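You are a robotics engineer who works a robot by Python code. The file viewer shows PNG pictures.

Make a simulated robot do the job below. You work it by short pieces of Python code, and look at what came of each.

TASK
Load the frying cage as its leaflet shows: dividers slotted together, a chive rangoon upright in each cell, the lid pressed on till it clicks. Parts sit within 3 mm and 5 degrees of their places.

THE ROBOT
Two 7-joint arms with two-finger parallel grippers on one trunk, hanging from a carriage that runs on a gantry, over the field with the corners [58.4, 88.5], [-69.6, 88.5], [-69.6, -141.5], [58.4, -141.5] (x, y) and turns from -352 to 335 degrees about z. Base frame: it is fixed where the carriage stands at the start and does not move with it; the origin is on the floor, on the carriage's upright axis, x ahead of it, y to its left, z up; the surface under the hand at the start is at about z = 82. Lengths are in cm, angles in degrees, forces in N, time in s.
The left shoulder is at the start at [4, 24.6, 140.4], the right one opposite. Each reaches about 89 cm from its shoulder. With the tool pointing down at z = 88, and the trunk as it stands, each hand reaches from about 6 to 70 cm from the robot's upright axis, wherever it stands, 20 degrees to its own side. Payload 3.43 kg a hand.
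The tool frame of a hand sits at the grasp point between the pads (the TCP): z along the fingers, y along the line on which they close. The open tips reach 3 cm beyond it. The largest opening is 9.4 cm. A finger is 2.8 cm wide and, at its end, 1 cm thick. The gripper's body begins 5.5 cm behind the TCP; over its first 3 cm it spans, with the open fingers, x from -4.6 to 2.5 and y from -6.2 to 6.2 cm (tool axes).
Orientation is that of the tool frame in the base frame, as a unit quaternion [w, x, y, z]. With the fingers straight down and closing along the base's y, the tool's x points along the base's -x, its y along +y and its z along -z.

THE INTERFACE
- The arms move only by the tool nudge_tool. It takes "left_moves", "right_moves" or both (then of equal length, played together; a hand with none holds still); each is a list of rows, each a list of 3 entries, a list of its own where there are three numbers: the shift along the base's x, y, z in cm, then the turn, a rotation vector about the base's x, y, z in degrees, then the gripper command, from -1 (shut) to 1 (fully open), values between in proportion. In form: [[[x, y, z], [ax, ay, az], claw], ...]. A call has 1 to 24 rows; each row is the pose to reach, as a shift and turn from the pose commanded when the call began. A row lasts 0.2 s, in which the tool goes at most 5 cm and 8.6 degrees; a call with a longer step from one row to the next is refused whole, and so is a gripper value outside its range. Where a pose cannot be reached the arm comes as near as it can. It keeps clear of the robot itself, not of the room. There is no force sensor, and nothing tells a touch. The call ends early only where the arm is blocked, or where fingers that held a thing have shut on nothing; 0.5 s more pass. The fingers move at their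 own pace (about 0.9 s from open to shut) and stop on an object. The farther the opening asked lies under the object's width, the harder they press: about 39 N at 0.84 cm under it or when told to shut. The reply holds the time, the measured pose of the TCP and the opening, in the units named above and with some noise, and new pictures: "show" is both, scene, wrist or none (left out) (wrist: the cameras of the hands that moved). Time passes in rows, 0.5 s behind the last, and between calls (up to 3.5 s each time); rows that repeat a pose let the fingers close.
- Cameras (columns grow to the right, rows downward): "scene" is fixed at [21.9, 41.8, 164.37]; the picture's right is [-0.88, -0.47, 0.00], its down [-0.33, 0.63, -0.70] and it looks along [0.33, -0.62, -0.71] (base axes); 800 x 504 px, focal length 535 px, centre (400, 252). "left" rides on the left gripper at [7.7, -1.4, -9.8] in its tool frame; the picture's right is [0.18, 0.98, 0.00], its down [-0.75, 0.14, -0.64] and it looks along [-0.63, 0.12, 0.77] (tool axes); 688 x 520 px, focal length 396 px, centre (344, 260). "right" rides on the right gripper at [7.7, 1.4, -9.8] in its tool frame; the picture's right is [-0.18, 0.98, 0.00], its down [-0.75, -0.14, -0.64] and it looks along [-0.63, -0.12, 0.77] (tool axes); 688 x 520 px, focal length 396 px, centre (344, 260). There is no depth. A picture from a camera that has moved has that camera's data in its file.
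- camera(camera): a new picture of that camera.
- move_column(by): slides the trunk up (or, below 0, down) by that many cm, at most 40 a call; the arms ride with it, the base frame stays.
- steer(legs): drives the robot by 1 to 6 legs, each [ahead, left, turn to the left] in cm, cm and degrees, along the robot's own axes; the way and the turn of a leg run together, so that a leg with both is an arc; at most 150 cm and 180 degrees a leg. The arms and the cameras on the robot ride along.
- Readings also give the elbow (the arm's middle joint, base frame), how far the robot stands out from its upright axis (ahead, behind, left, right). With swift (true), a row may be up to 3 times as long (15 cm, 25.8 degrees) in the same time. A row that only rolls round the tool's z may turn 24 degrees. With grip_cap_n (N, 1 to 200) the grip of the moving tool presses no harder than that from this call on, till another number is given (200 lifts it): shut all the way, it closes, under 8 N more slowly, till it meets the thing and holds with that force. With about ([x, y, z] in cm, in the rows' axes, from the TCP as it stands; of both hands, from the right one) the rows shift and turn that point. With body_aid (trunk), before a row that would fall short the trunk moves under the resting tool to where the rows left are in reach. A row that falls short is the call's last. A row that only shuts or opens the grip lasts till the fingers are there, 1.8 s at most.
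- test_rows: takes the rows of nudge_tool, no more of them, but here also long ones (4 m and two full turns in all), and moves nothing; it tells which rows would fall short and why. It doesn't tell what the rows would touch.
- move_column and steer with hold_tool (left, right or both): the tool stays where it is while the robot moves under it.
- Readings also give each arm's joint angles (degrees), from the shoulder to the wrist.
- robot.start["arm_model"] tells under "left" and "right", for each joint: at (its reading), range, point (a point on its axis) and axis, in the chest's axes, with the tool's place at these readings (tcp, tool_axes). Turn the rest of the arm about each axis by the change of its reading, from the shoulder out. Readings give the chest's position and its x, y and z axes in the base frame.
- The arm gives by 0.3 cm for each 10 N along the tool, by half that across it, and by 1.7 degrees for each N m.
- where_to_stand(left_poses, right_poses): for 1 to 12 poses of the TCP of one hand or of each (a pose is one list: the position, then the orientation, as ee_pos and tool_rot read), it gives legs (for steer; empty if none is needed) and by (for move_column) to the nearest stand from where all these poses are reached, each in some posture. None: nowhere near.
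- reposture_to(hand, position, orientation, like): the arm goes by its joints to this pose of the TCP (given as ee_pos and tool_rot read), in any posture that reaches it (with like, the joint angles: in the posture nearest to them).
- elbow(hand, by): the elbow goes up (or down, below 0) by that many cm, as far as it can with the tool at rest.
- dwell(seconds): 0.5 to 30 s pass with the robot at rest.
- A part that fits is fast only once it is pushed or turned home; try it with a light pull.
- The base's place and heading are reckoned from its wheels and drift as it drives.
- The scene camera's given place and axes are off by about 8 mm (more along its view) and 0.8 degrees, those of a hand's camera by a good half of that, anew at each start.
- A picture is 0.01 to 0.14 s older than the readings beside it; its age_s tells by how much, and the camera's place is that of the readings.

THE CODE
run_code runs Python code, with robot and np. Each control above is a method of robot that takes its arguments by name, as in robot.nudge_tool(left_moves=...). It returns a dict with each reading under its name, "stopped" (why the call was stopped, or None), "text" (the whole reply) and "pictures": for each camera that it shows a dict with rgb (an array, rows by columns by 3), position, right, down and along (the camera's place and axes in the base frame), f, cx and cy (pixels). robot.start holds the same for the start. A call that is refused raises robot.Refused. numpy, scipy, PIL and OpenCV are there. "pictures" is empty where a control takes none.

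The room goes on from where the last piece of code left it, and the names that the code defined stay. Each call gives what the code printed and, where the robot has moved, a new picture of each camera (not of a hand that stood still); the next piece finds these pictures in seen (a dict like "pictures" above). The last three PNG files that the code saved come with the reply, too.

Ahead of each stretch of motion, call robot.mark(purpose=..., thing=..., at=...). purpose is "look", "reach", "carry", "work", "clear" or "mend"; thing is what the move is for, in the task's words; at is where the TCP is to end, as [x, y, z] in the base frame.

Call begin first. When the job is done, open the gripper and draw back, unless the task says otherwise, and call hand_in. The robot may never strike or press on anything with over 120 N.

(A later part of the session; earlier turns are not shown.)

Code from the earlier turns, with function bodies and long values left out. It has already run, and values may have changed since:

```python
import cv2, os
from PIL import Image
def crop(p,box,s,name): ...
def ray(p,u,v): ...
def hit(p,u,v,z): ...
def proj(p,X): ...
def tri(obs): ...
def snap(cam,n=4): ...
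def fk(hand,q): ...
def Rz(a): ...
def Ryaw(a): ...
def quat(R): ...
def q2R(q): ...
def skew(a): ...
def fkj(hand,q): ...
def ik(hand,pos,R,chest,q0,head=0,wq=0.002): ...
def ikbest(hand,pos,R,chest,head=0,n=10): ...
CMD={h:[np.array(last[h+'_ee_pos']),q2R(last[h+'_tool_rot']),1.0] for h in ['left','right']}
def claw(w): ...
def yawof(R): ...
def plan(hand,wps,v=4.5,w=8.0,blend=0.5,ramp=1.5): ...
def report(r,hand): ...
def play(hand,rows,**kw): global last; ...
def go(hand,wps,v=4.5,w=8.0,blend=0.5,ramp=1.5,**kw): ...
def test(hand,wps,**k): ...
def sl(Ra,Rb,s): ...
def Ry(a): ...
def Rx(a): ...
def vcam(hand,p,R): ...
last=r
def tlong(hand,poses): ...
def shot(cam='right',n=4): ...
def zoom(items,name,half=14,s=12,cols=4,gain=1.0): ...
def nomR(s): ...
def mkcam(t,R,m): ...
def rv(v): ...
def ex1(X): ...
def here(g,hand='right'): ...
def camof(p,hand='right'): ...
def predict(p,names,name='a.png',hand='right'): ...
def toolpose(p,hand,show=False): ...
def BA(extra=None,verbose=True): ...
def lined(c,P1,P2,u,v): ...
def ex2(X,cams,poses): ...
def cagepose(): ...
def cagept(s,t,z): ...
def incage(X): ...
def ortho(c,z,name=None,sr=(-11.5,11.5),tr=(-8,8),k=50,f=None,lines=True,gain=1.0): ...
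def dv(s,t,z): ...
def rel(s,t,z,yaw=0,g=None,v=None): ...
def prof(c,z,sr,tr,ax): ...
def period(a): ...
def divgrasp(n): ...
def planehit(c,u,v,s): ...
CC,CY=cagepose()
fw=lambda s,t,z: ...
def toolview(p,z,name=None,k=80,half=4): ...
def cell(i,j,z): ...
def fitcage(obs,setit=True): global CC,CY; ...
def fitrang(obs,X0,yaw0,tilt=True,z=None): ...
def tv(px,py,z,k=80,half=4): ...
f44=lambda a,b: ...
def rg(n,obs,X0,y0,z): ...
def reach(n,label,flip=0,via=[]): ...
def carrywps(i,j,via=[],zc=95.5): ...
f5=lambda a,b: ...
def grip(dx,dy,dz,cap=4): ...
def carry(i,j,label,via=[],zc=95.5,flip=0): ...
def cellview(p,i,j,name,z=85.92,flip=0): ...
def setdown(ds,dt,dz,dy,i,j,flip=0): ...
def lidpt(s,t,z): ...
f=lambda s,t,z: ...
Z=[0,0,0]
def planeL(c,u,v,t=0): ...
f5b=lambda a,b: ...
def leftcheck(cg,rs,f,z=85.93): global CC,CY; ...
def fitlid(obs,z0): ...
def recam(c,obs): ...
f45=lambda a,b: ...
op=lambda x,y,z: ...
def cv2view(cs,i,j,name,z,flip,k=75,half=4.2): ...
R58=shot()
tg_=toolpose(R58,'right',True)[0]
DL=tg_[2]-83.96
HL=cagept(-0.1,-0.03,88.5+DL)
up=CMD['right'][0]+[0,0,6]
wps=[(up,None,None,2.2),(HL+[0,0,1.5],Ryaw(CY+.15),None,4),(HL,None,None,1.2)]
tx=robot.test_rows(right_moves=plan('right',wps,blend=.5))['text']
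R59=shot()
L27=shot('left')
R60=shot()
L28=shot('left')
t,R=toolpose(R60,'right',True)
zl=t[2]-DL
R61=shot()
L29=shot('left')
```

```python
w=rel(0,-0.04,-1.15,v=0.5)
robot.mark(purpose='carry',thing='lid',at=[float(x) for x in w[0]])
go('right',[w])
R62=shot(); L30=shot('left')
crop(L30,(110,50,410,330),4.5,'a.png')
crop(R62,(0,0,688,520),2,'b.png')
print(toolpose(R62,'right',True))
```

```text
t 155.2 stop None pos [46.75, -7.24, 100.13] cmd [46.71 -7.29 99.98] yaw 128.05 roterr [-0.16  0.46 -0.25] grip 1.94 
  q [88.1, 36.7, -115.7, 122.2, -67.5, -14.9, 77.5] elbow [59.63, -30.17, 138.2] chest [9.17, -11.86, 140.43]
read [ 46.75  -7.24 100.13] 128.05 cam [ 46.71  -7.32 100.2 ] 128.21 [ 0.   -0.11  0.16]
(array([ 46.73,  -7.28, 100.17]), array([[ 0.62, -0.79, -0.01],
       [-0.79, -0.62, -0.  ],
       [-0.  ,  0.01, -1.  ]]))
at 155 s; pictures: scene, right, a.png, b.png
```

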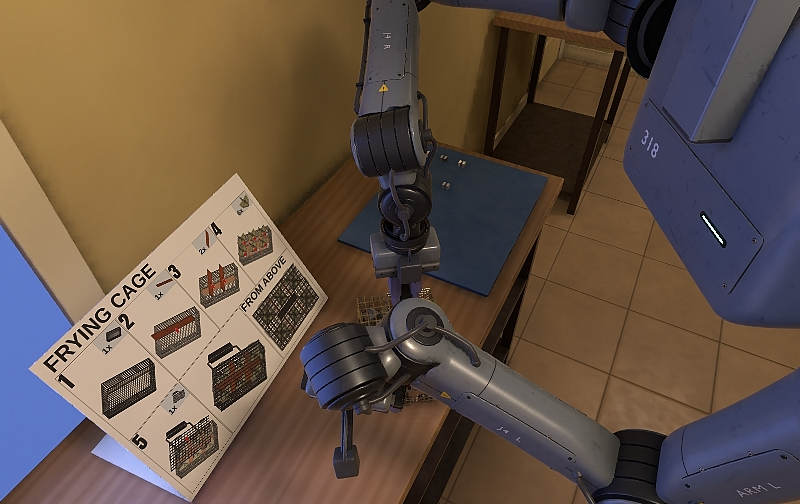

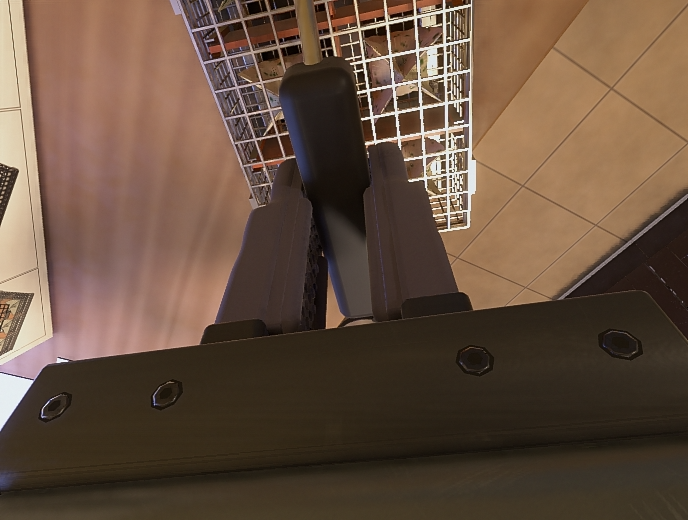

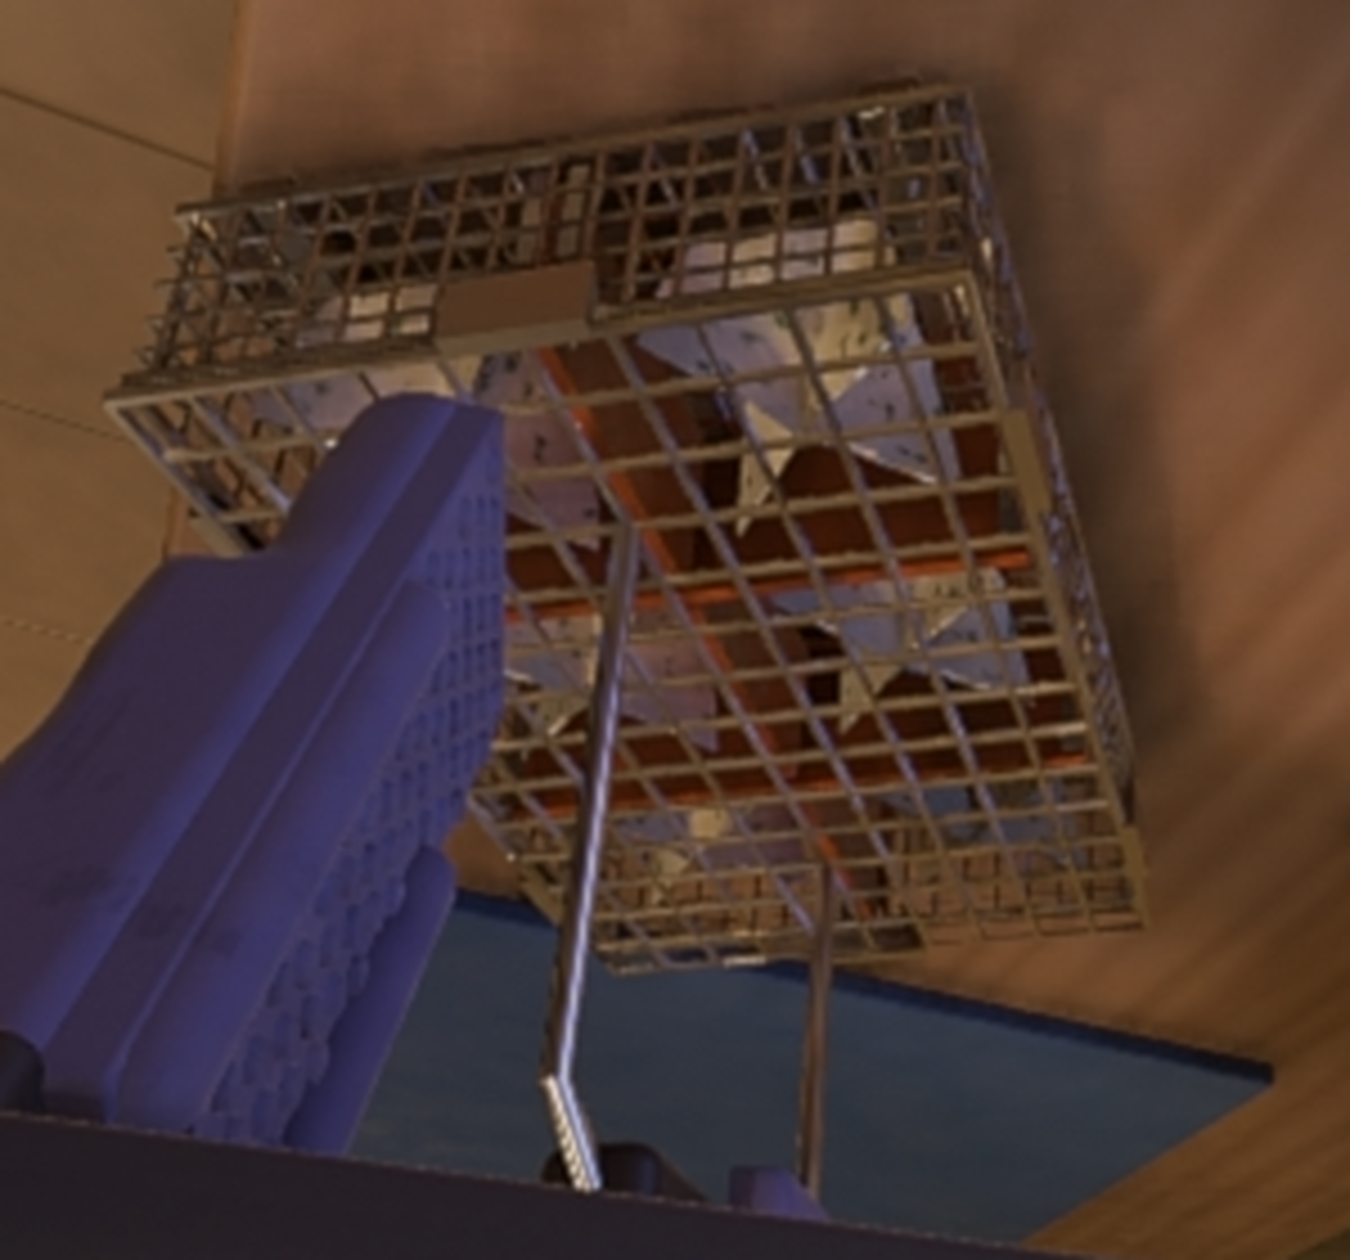

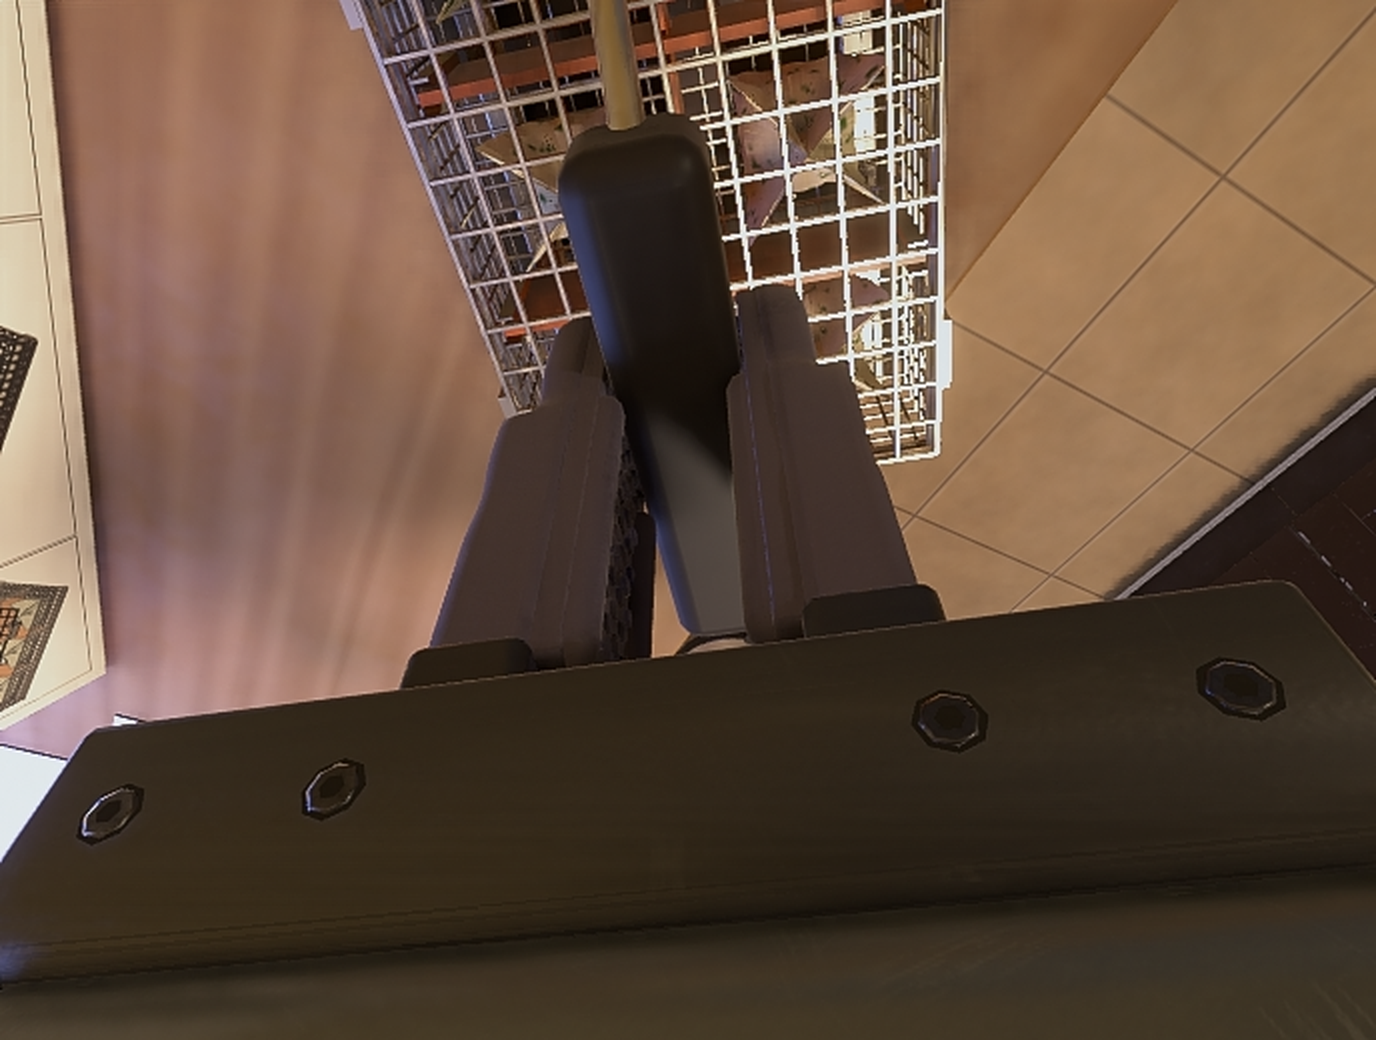

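```python
w=rel(0,0,-0.9,v=0.35)
robot.mark(purpose='work',thing='lid',at=[float(x) for x in w[0]])
go('right',[w])
R63=shot(); L31=shot('left')
crop(L31,(110,50,410,330),4.5,'a.png')
crop(R63,(0,0,688,520),2,'b.png')
print(toolpose(R63,'right',True))
```

```text
t 156.4 stop None pos [46.7, -7.2, 100.14] cmd [46.71 -7.29 99.08] yaw 128.30 roterr [-0.11  0.31  0.01] grip 1.94 
  q [87.8, 36.5, -115.6, 122.0, -67.5, -15.1, 77.2] elbow [59.75, -29.71, 137.71] chest [9.28, -12.06, 140.27]
read [ 46.7   -7.2  100.14] 128.30 cam [ 46.85  -7.24 100.09] 128.44 [-0.05 -0.04  0.14]
(array([ 46.78,  -7.22, 100.11]), array([[ 0.62, -0.78, -0.  ],
       [-0.78, -0.62, -0.  ],
       [-0.  ,  0.01, -1.  ]]))
at 156 s; pictures: scene, a.png, b.png
```

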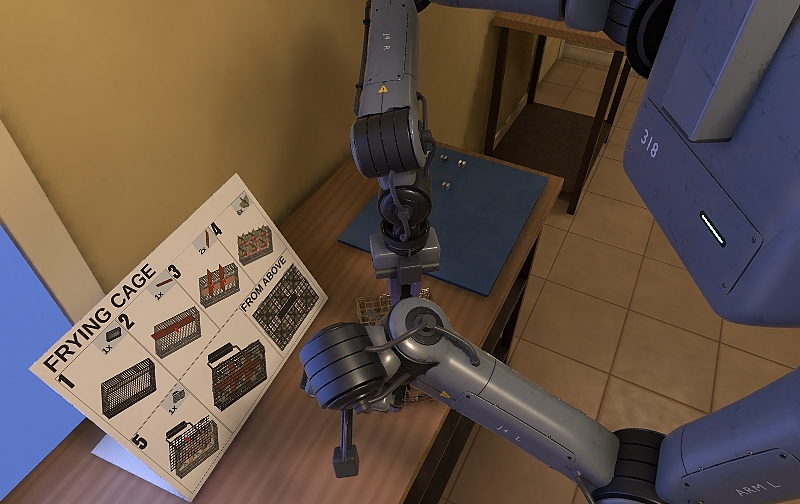

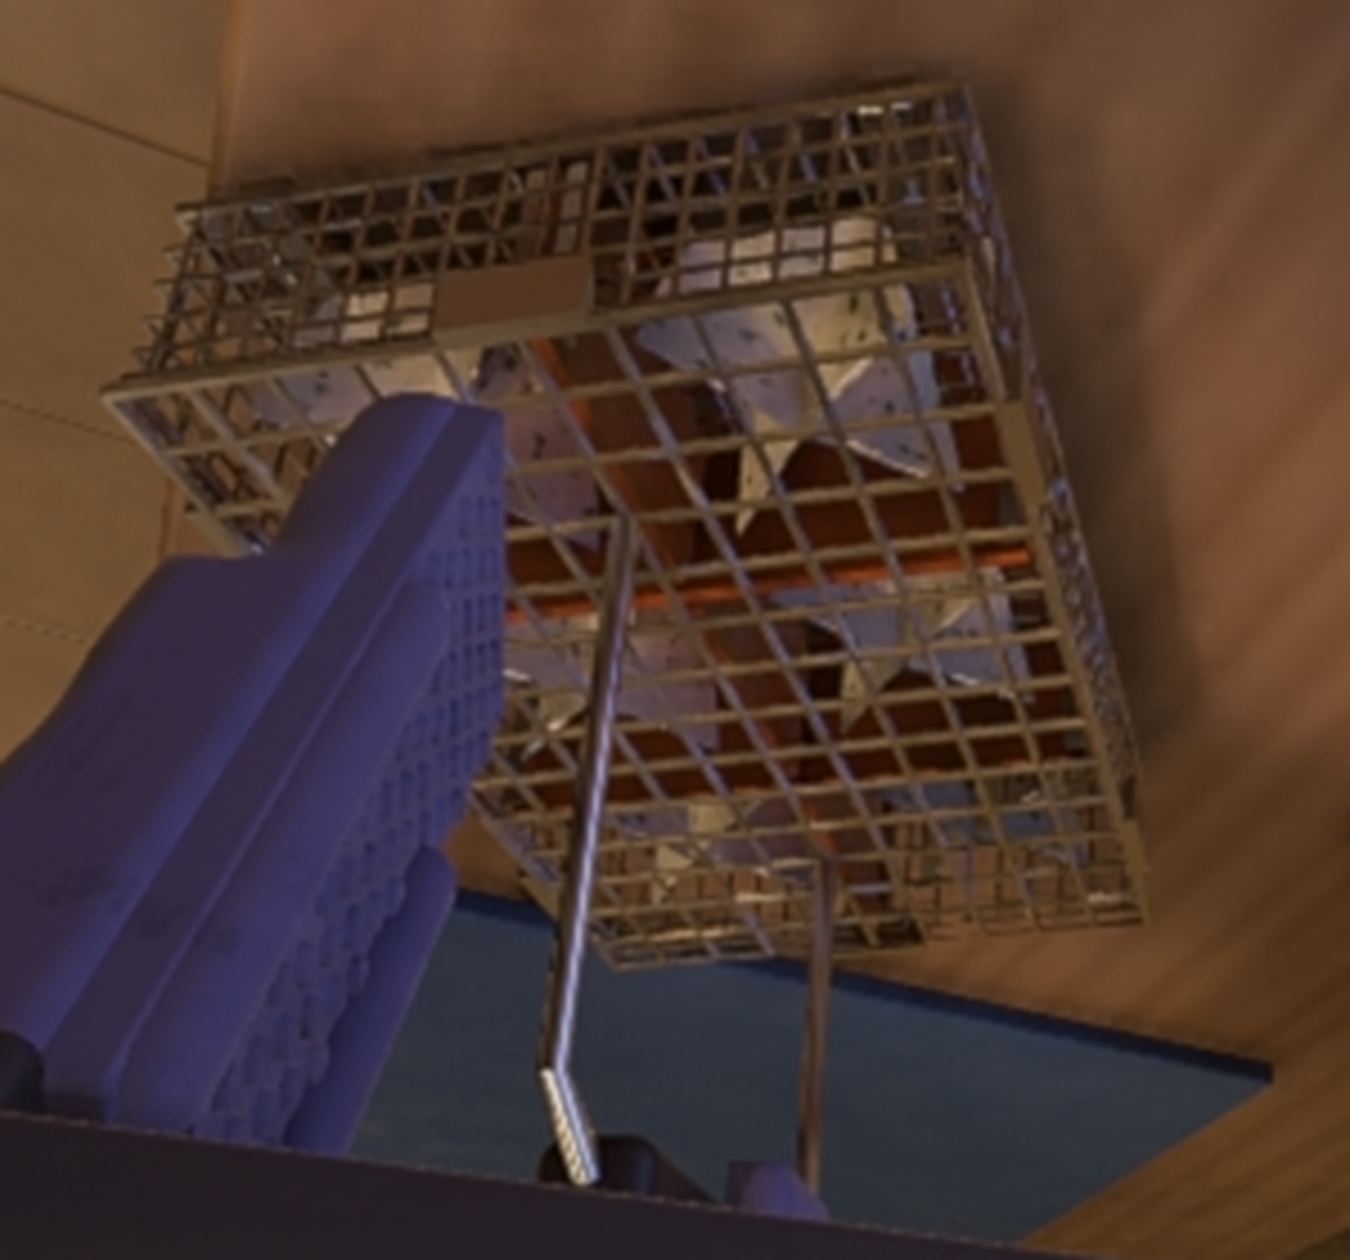

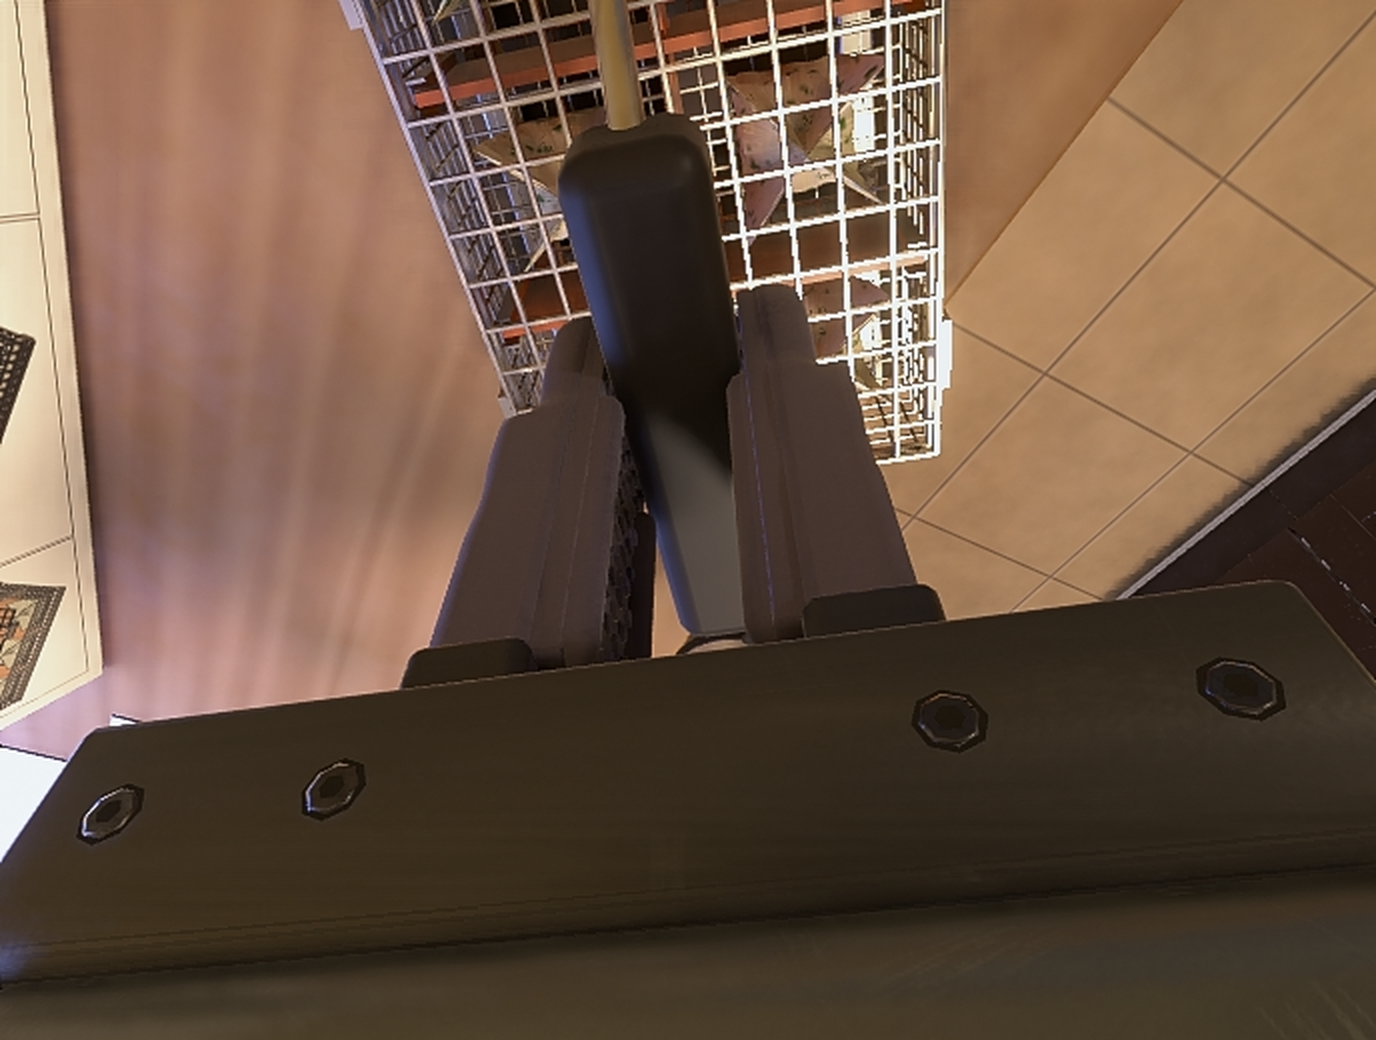

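```python
w1=rel(0,0,0.95,v=0.5); w2=rel(0,0,1.5,v=0.2)
robot.mark(purpose='work',thing='lid',at=[float(x) for x in w2[0]])
go('right',[w1,w2])
R64=shot(); L32=shot('left')
crop(L32,(110,50,410,330),4.5,'a.png')
crop(R64,(0,0,688,520),2,'b.png')
print(toolpose(R64,'right',True))
```

```text
t 158.1 stop None pos [46.69, -7.22, 100.3] cmd [ 46.71  -7.29 100.58] yaw 128.30 roterr [-0.15 -0.05  0.01] grip 1.93 
  q [88.0, 36.8, -115.4, 122.6, -68.0, -15.3, 77.7] elbow [59.82, -29.72, 138.12] chest [9.21, -11.86, 140.32]
read [ 46.69  -7.22 100.3 ] 128.30 cam [ 46.7   -7.38 100.36] 128.27 [ 0.05  0.07 -0.04]
(array([ 46.7 ,  -7.3 , 100.33]), array([[ 0.62, -0.78,  0.  ],
       [-0.78, -0.62, -0.  ],
       [ 0.  ,  0.  , -1.  ]]))
at 158 s; pictures: scene, a.png, b.png
```

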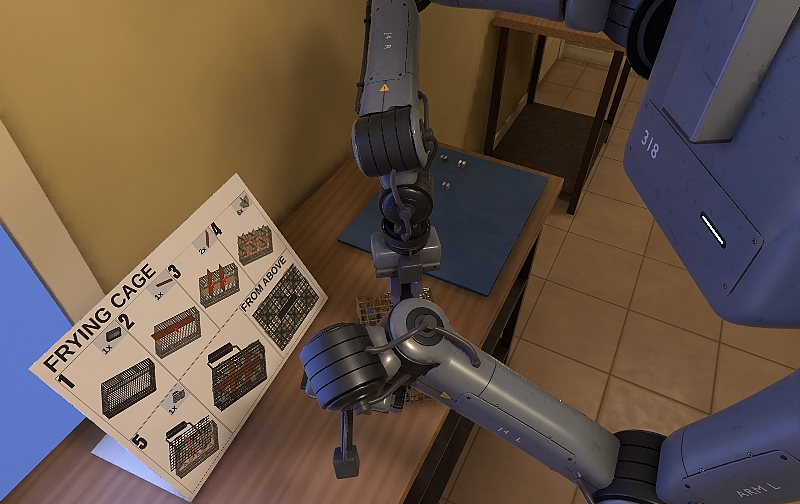

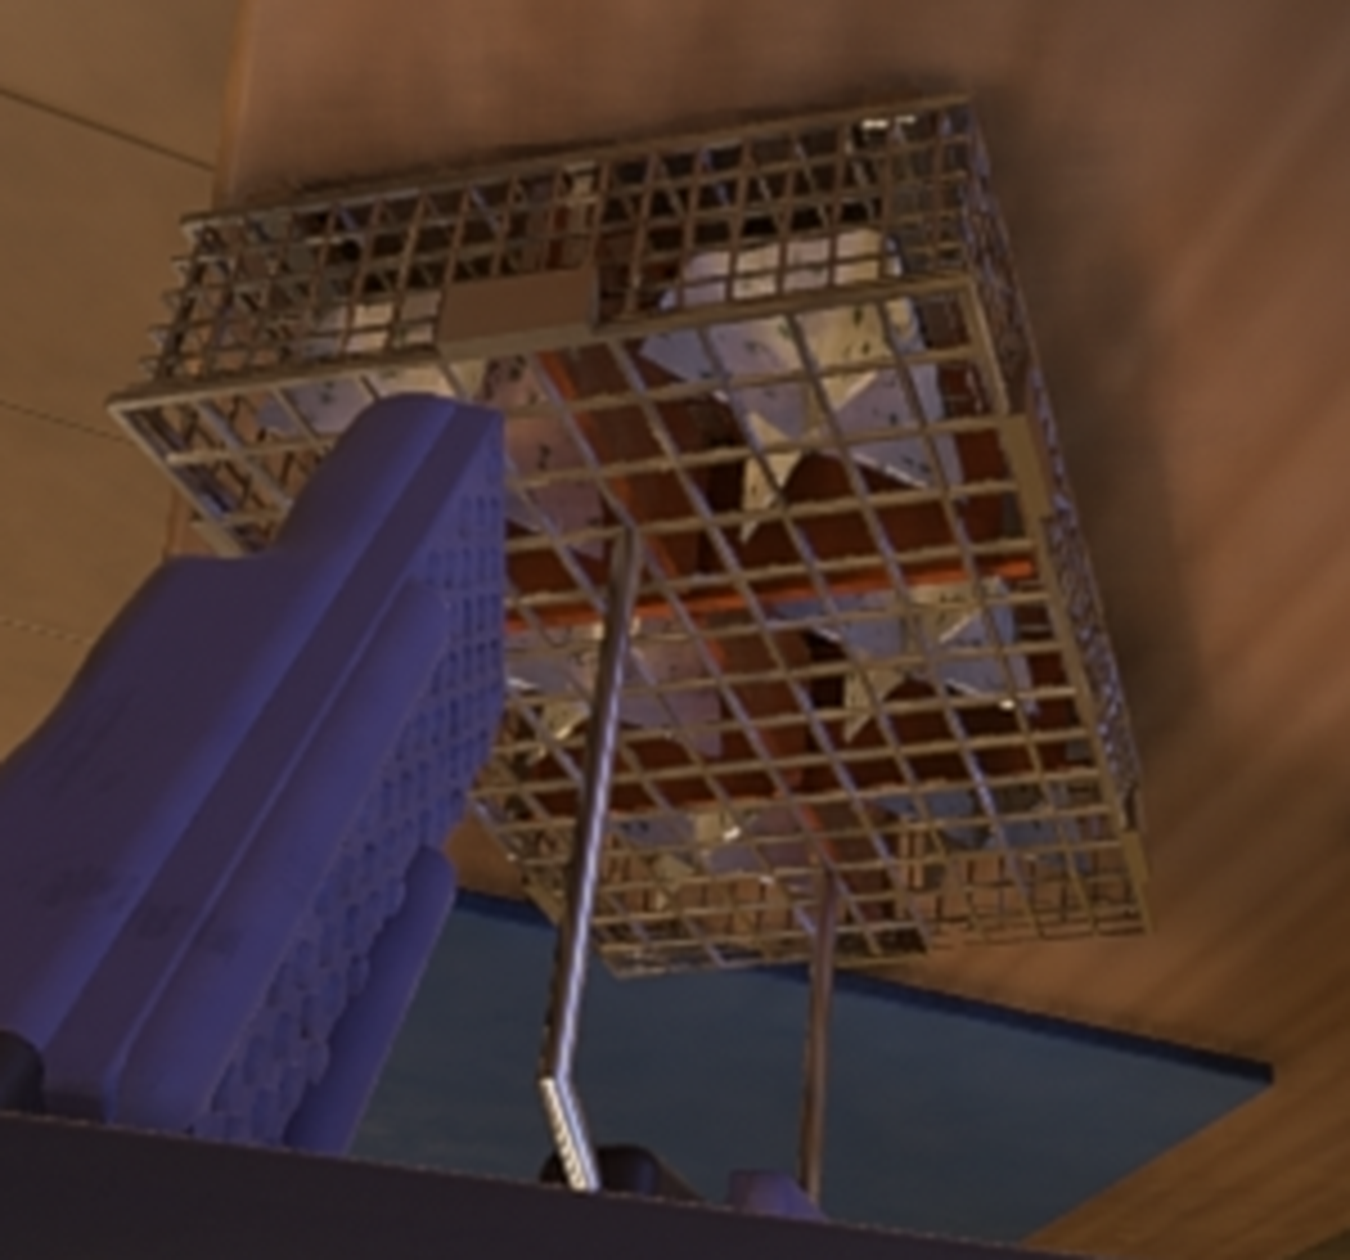

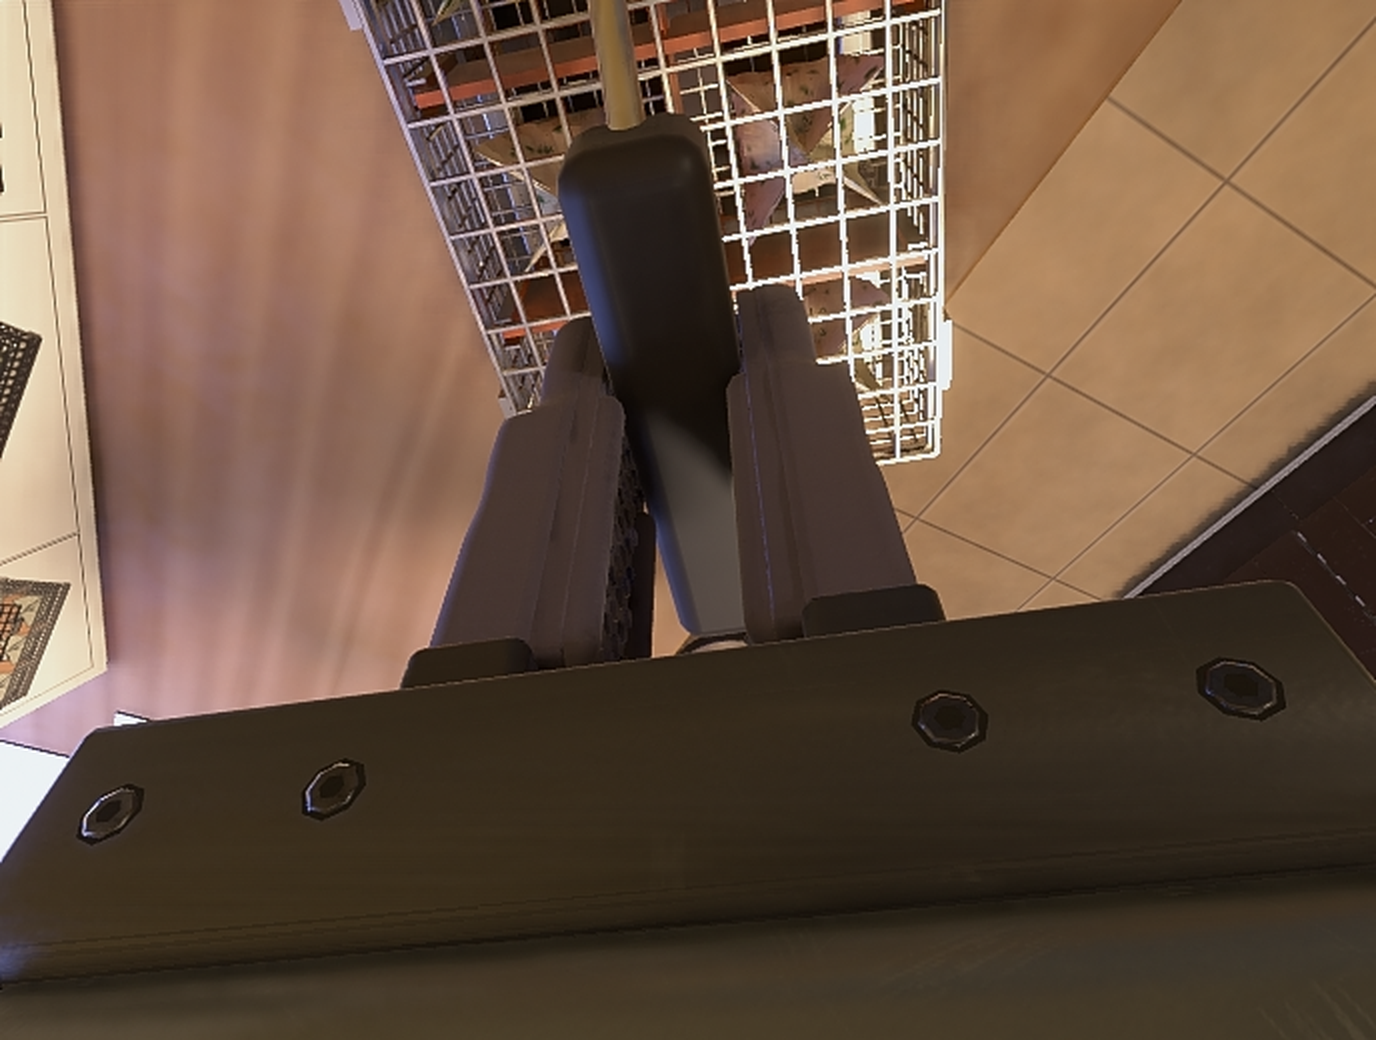

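```python
def shift(a,b,box):
    x0,y0,x1,y1=box
    A=cv2.cvtColor(np.asarray(a['rgb']).astype(np.uint8),cv2.COLOR_RGB2GRAY).astype(np.float32)
    B=cv2.cvtColor(np.asarray(b['rgb']).astype(np.uint8),cv2.COLOR_RGB2GRAY).astype(np.float32)
    k=8;m=4
    T=cv2.resize(A[y0:y1,x0:x1],None,fx=k,fy=k,interpolation=cv2.INTER_CUBIC)
    S=cv2.resize(B[y0-m:y1+m,x0-m:x1+m],None,fx=k,fy=k,interpolation=cv2.INTER_CUBIC)
    r=cv2.matchTemplate(S,T,cv2.TM_CCOEFF_NORMED);_,mx,_,loc=cv2.minMaxLoc(r)
    return (loc[0]/k-m,loc[1]/k-m,round(mx,2))
def bx(u0,v0,u1,v1): return (int(110+u0/4.5),int(50+v0/4.5),int(110+u1/4.5),int(50+v1/4.5))
B={'cage bottom R':bx(880,60,1000,170),'cage bottom L':bx(150,190,300,300),'clip':bx(420,240,610,350),'lid corner':bx(90,370,160,440),'post':bx(520,1020,610,1110),'mat corner':bx(1200,1030,1310,1120),'rangoon':bx(670,210,910,260)}
for n,b in B.items(): print(n,'29->31',shift(L29,L31,b),'30->31',shift(L30,L31,b),'31->32',shift(L31,L32,b))
for n,b in {'rangoon':(365,25,445,115),'divider':(210,15,290,60),'handle':(280,50,360,100)}.items(): print(n,shift(R62,R63,b),shift(R63,R64,b))
ims=[Image.fromarray(np.asarray(p['rgb']).astype(np.uint8)).crop((270,55,350,135)).resize((480,480),Image.LANCZOS) for p in (L30,L31,L32)]
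ims2=[Image.fromarray(np.asarray(p['rgb']).astype(np.uint8)).crop((120,80,200,160)).resize((480,480),Image.LANCZOS) for p in (L30,L31,L32)]
W=Image.new('RGB',(1440,960))
for i in range(3): W.paste(ims[i],(480*i,0));W.paste(ims2[i],(480*i,480))
Image.fromarray(np.clip(np.asarray(W)*1.7,0,255).astype(np.uint8)).save('a.png')
```

```text
cage bottom R 29->31 (0.125, -1.0, 0.89) 30->31 (-0.125, -0.5, 0.8) 31->32 (1.125, 3.0, 0.84)
cage bottom L 29->31 (-0.125, -0.375, 0.87) 30->31 (-0.25, -0.25, 0.9) 31->32 (1.375, 2.25, 0.82)
clip 29->31 (-0.125, -0.625, 0.57) 30->31 (-0.375, -0.875, 0.86) 31->32 (1.125, 2.75, 0.94)
lid corner 29->31 (-4.0, 1.875, 0.79) 30->31 (-0.375, -1.5, 0.79) 31->32 (1.5, 2.25, 0.92)
post 29->31 (0.0, -4.0, 0.85) 30->31 (-0.625, -1.625, 0.98) 31->32 (0.25, 2.125, 0.99)
mat corner 29->31 (-0.125, -0.375, 0.99) 30->31 (-0.25, -0.25, 1.0) 31->32 (0.125, 0.25, 1.0)
rangoon 29->31 (0.125, -0.875, 0.95) 30->31 (-0.25, -0.5, 0.97) 31->32 (1.0, 2.875, 0.97)
rangoon (-0.125, 0.0, 0.96) (0.125, 0.125, 0.96)
divider (-0.25, 0.0, 0.94) (0.125, 0.25, 0.97)
handle (-0.5, 0.125, 0.95) (0.125, 0.25, 0.97)
at 158 s; pictures: a.png
```

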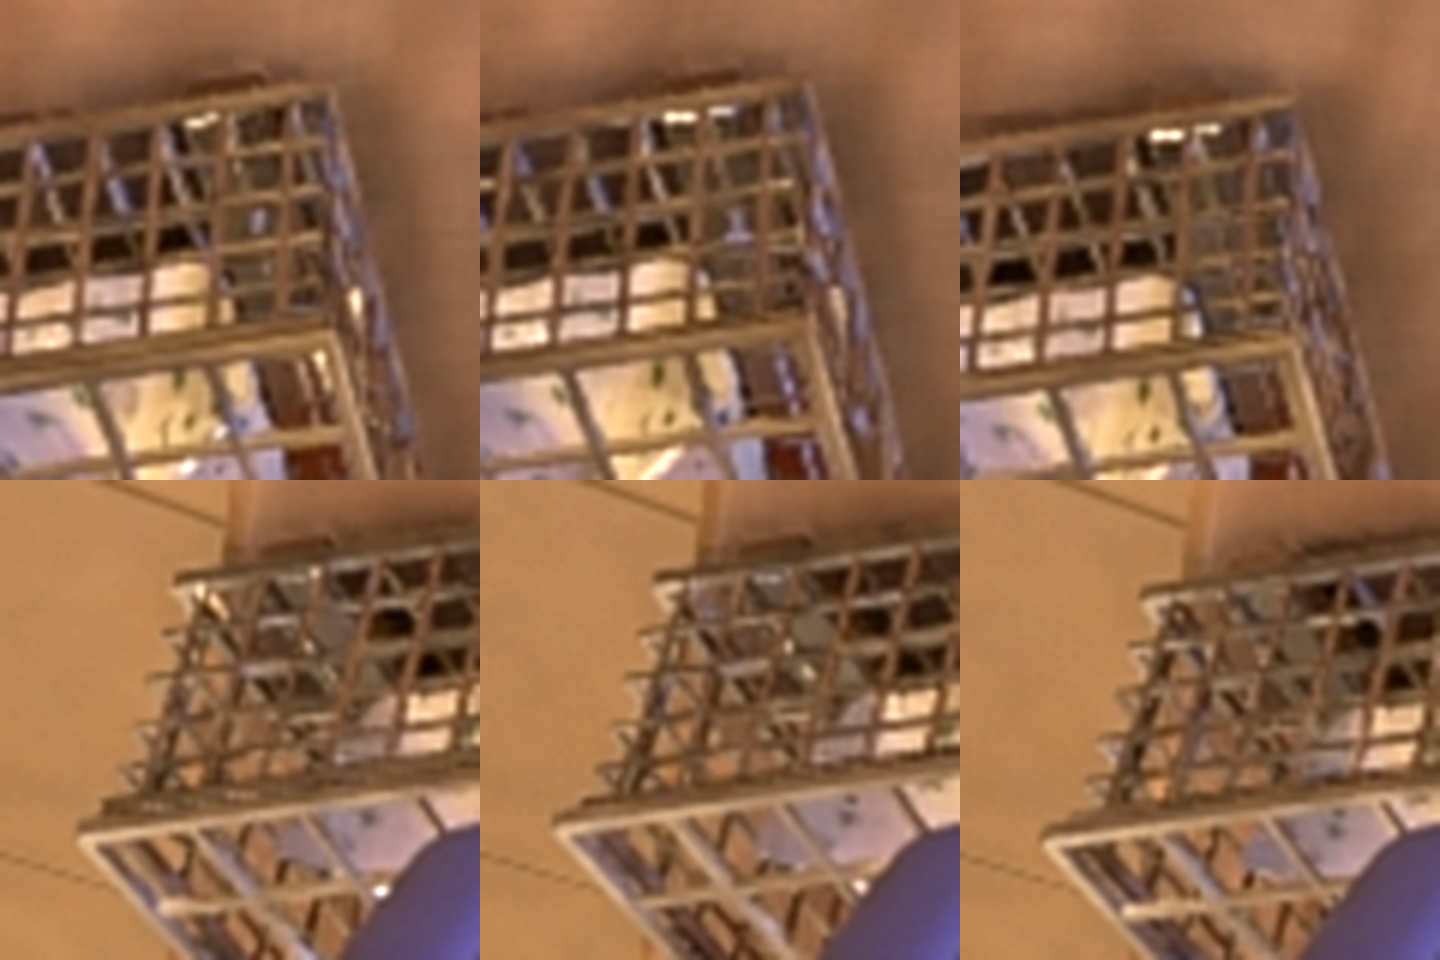

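```python
def dimg(a,b,box,s=2.2):
    A=np.asarray(a['rgb']).astype(float);Bq=np.asarray(b['rgb']).astype(float)
    D=np.clip(128+2*(Bq*A.mean()/Bq.mean()-A),0,255).astype(np.uint8)
    im=Image.fromarray(D).crop(box);return im.resize((int(im.width*s),int(im.height*s)),Image.LANCZOS)
box=(170,0,500,240)
ims=[dimg(R61,R62,box),dimg(R62,R63,box),dimg(R63,R64,box),dimg(R62,R64,box)]
W=Image.new('RGB',(ims[0].width*2,ims[0].height*2))
for i,m in enumerate(ims): W.paste(m,((i%2)*m.width,(i//2)*m.height))
W.save('a.png')
box=(110,50,410,290)
ims=[dimg(L30,L31,box,2.4),dimg(L31,L32,box,2.4)]
W=Image.new('RGB',(ims[0].width*2,ims[0].height))
for i,m in enumerate(ims): W.paste(m,(i*m.width,0))
W.save('b.png')
```

```text
at 158 s; pictures: a.png, b.png
```

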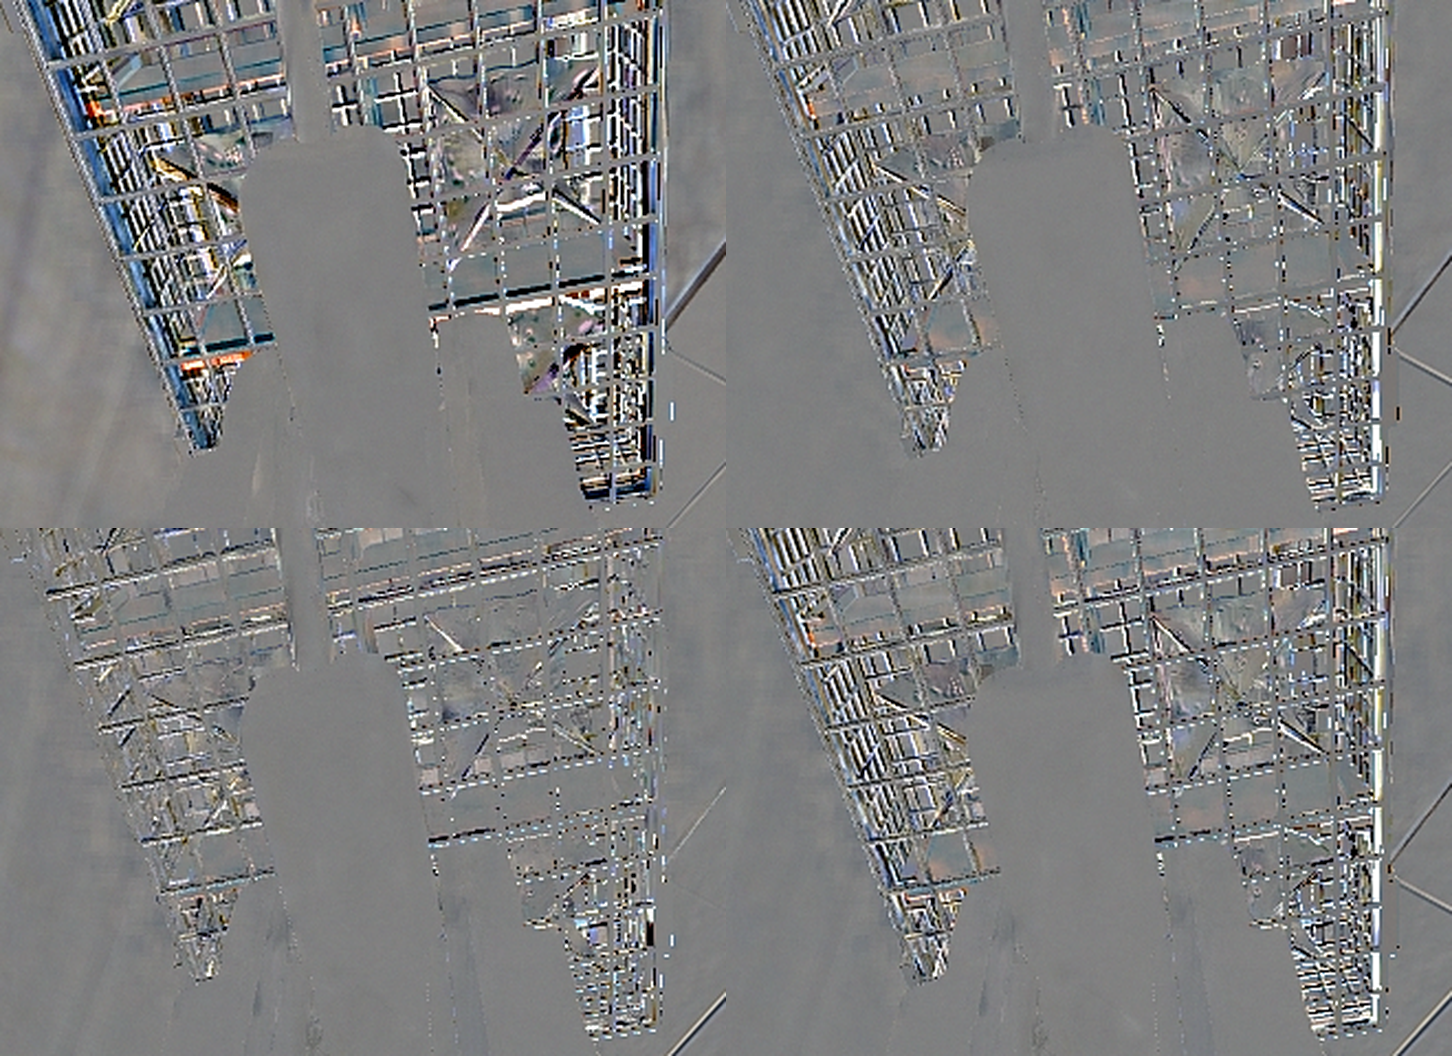

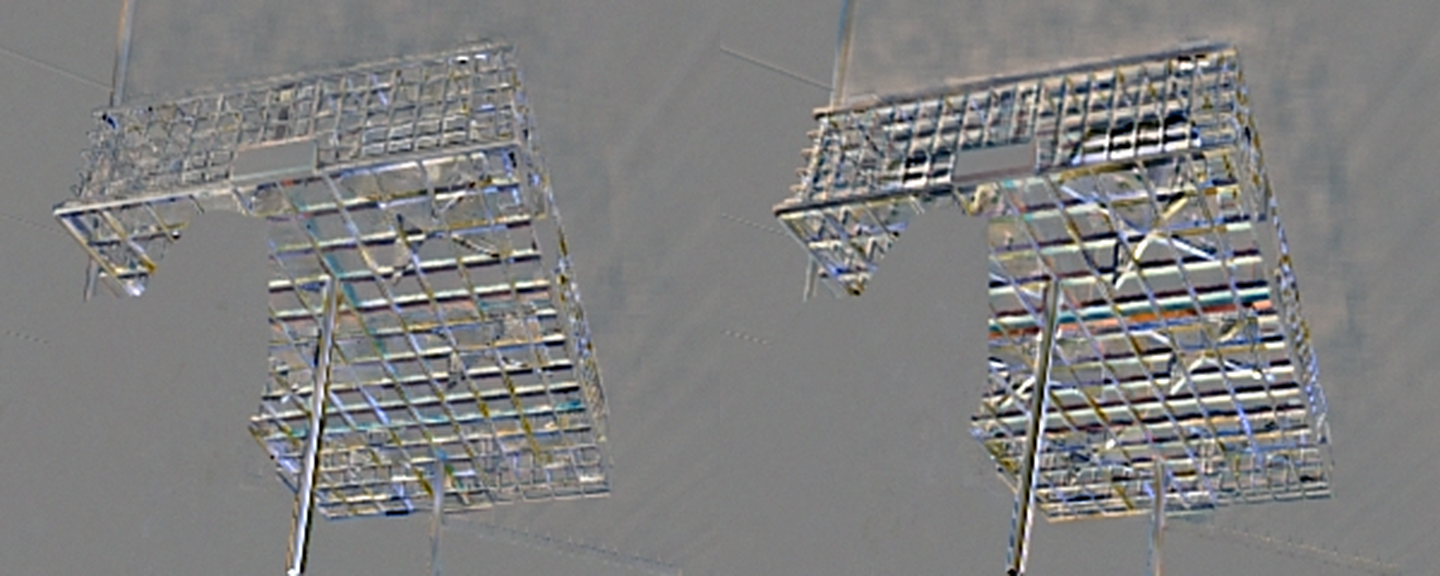

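```python
w=rel(0,0,-0.6,v=0.3)
robot.mark(purpose='work',thing='lid',at=[float(x) for x in w[0]])
go('right',[w])
end=np.array([50.0,-18.0,110.0])
robot.mark(purpose='clear',thing='lid',at=list(end))
g=float(claw(6.0))
p0=CMD['right'][0].copy()
old=CMD['right'][2]; CMD['right'][2]=g
rows=[[Z,Z,g]]+plan('right',[(p0+np.array([0,0,6.0]),None,g,2.5),(end,None,g,3.5)])
CMD['right'][2]=old
print(robot.test_rows(right_moves=rows)['text'])
play('right',rows)
R65=shot(); L33=shot('left')
crop(L33,(110,50,410,330),4.5,'a.png')
crop(R65,(0,0,688,520),2,'b.png')
```

```text
t 159.0 stop None pos [46.68, -7.18, 100.1] cmd [46.71 -7.29 99.98] yaw 128.30 roterr [-0.26  0.25  0.01] grip 1.93 
  q [87.6, 36.6, -115.4, 122.1, -67.8, -15.3, 77.3] elbow [59.72, -30.02, 137.72] chest [9.23, -11.87, 140.35]
every row is in reach
t 161.7 stop None pos [50.04, -17.74, 110.02] cmd [ 50. -18. 110.] yaw 128.41 roterr [ 0.16 -0.2   0.11] grip 5.93 
  q [106.5, 61.6, -118.0, 139.1, -75.3, -5.1, 69.4] elbow [56.58, -44.79, 144.22] chest [9.23, -11.86, 140.37]
at 162 s; pictures: scene, right, a.png, b.png
```

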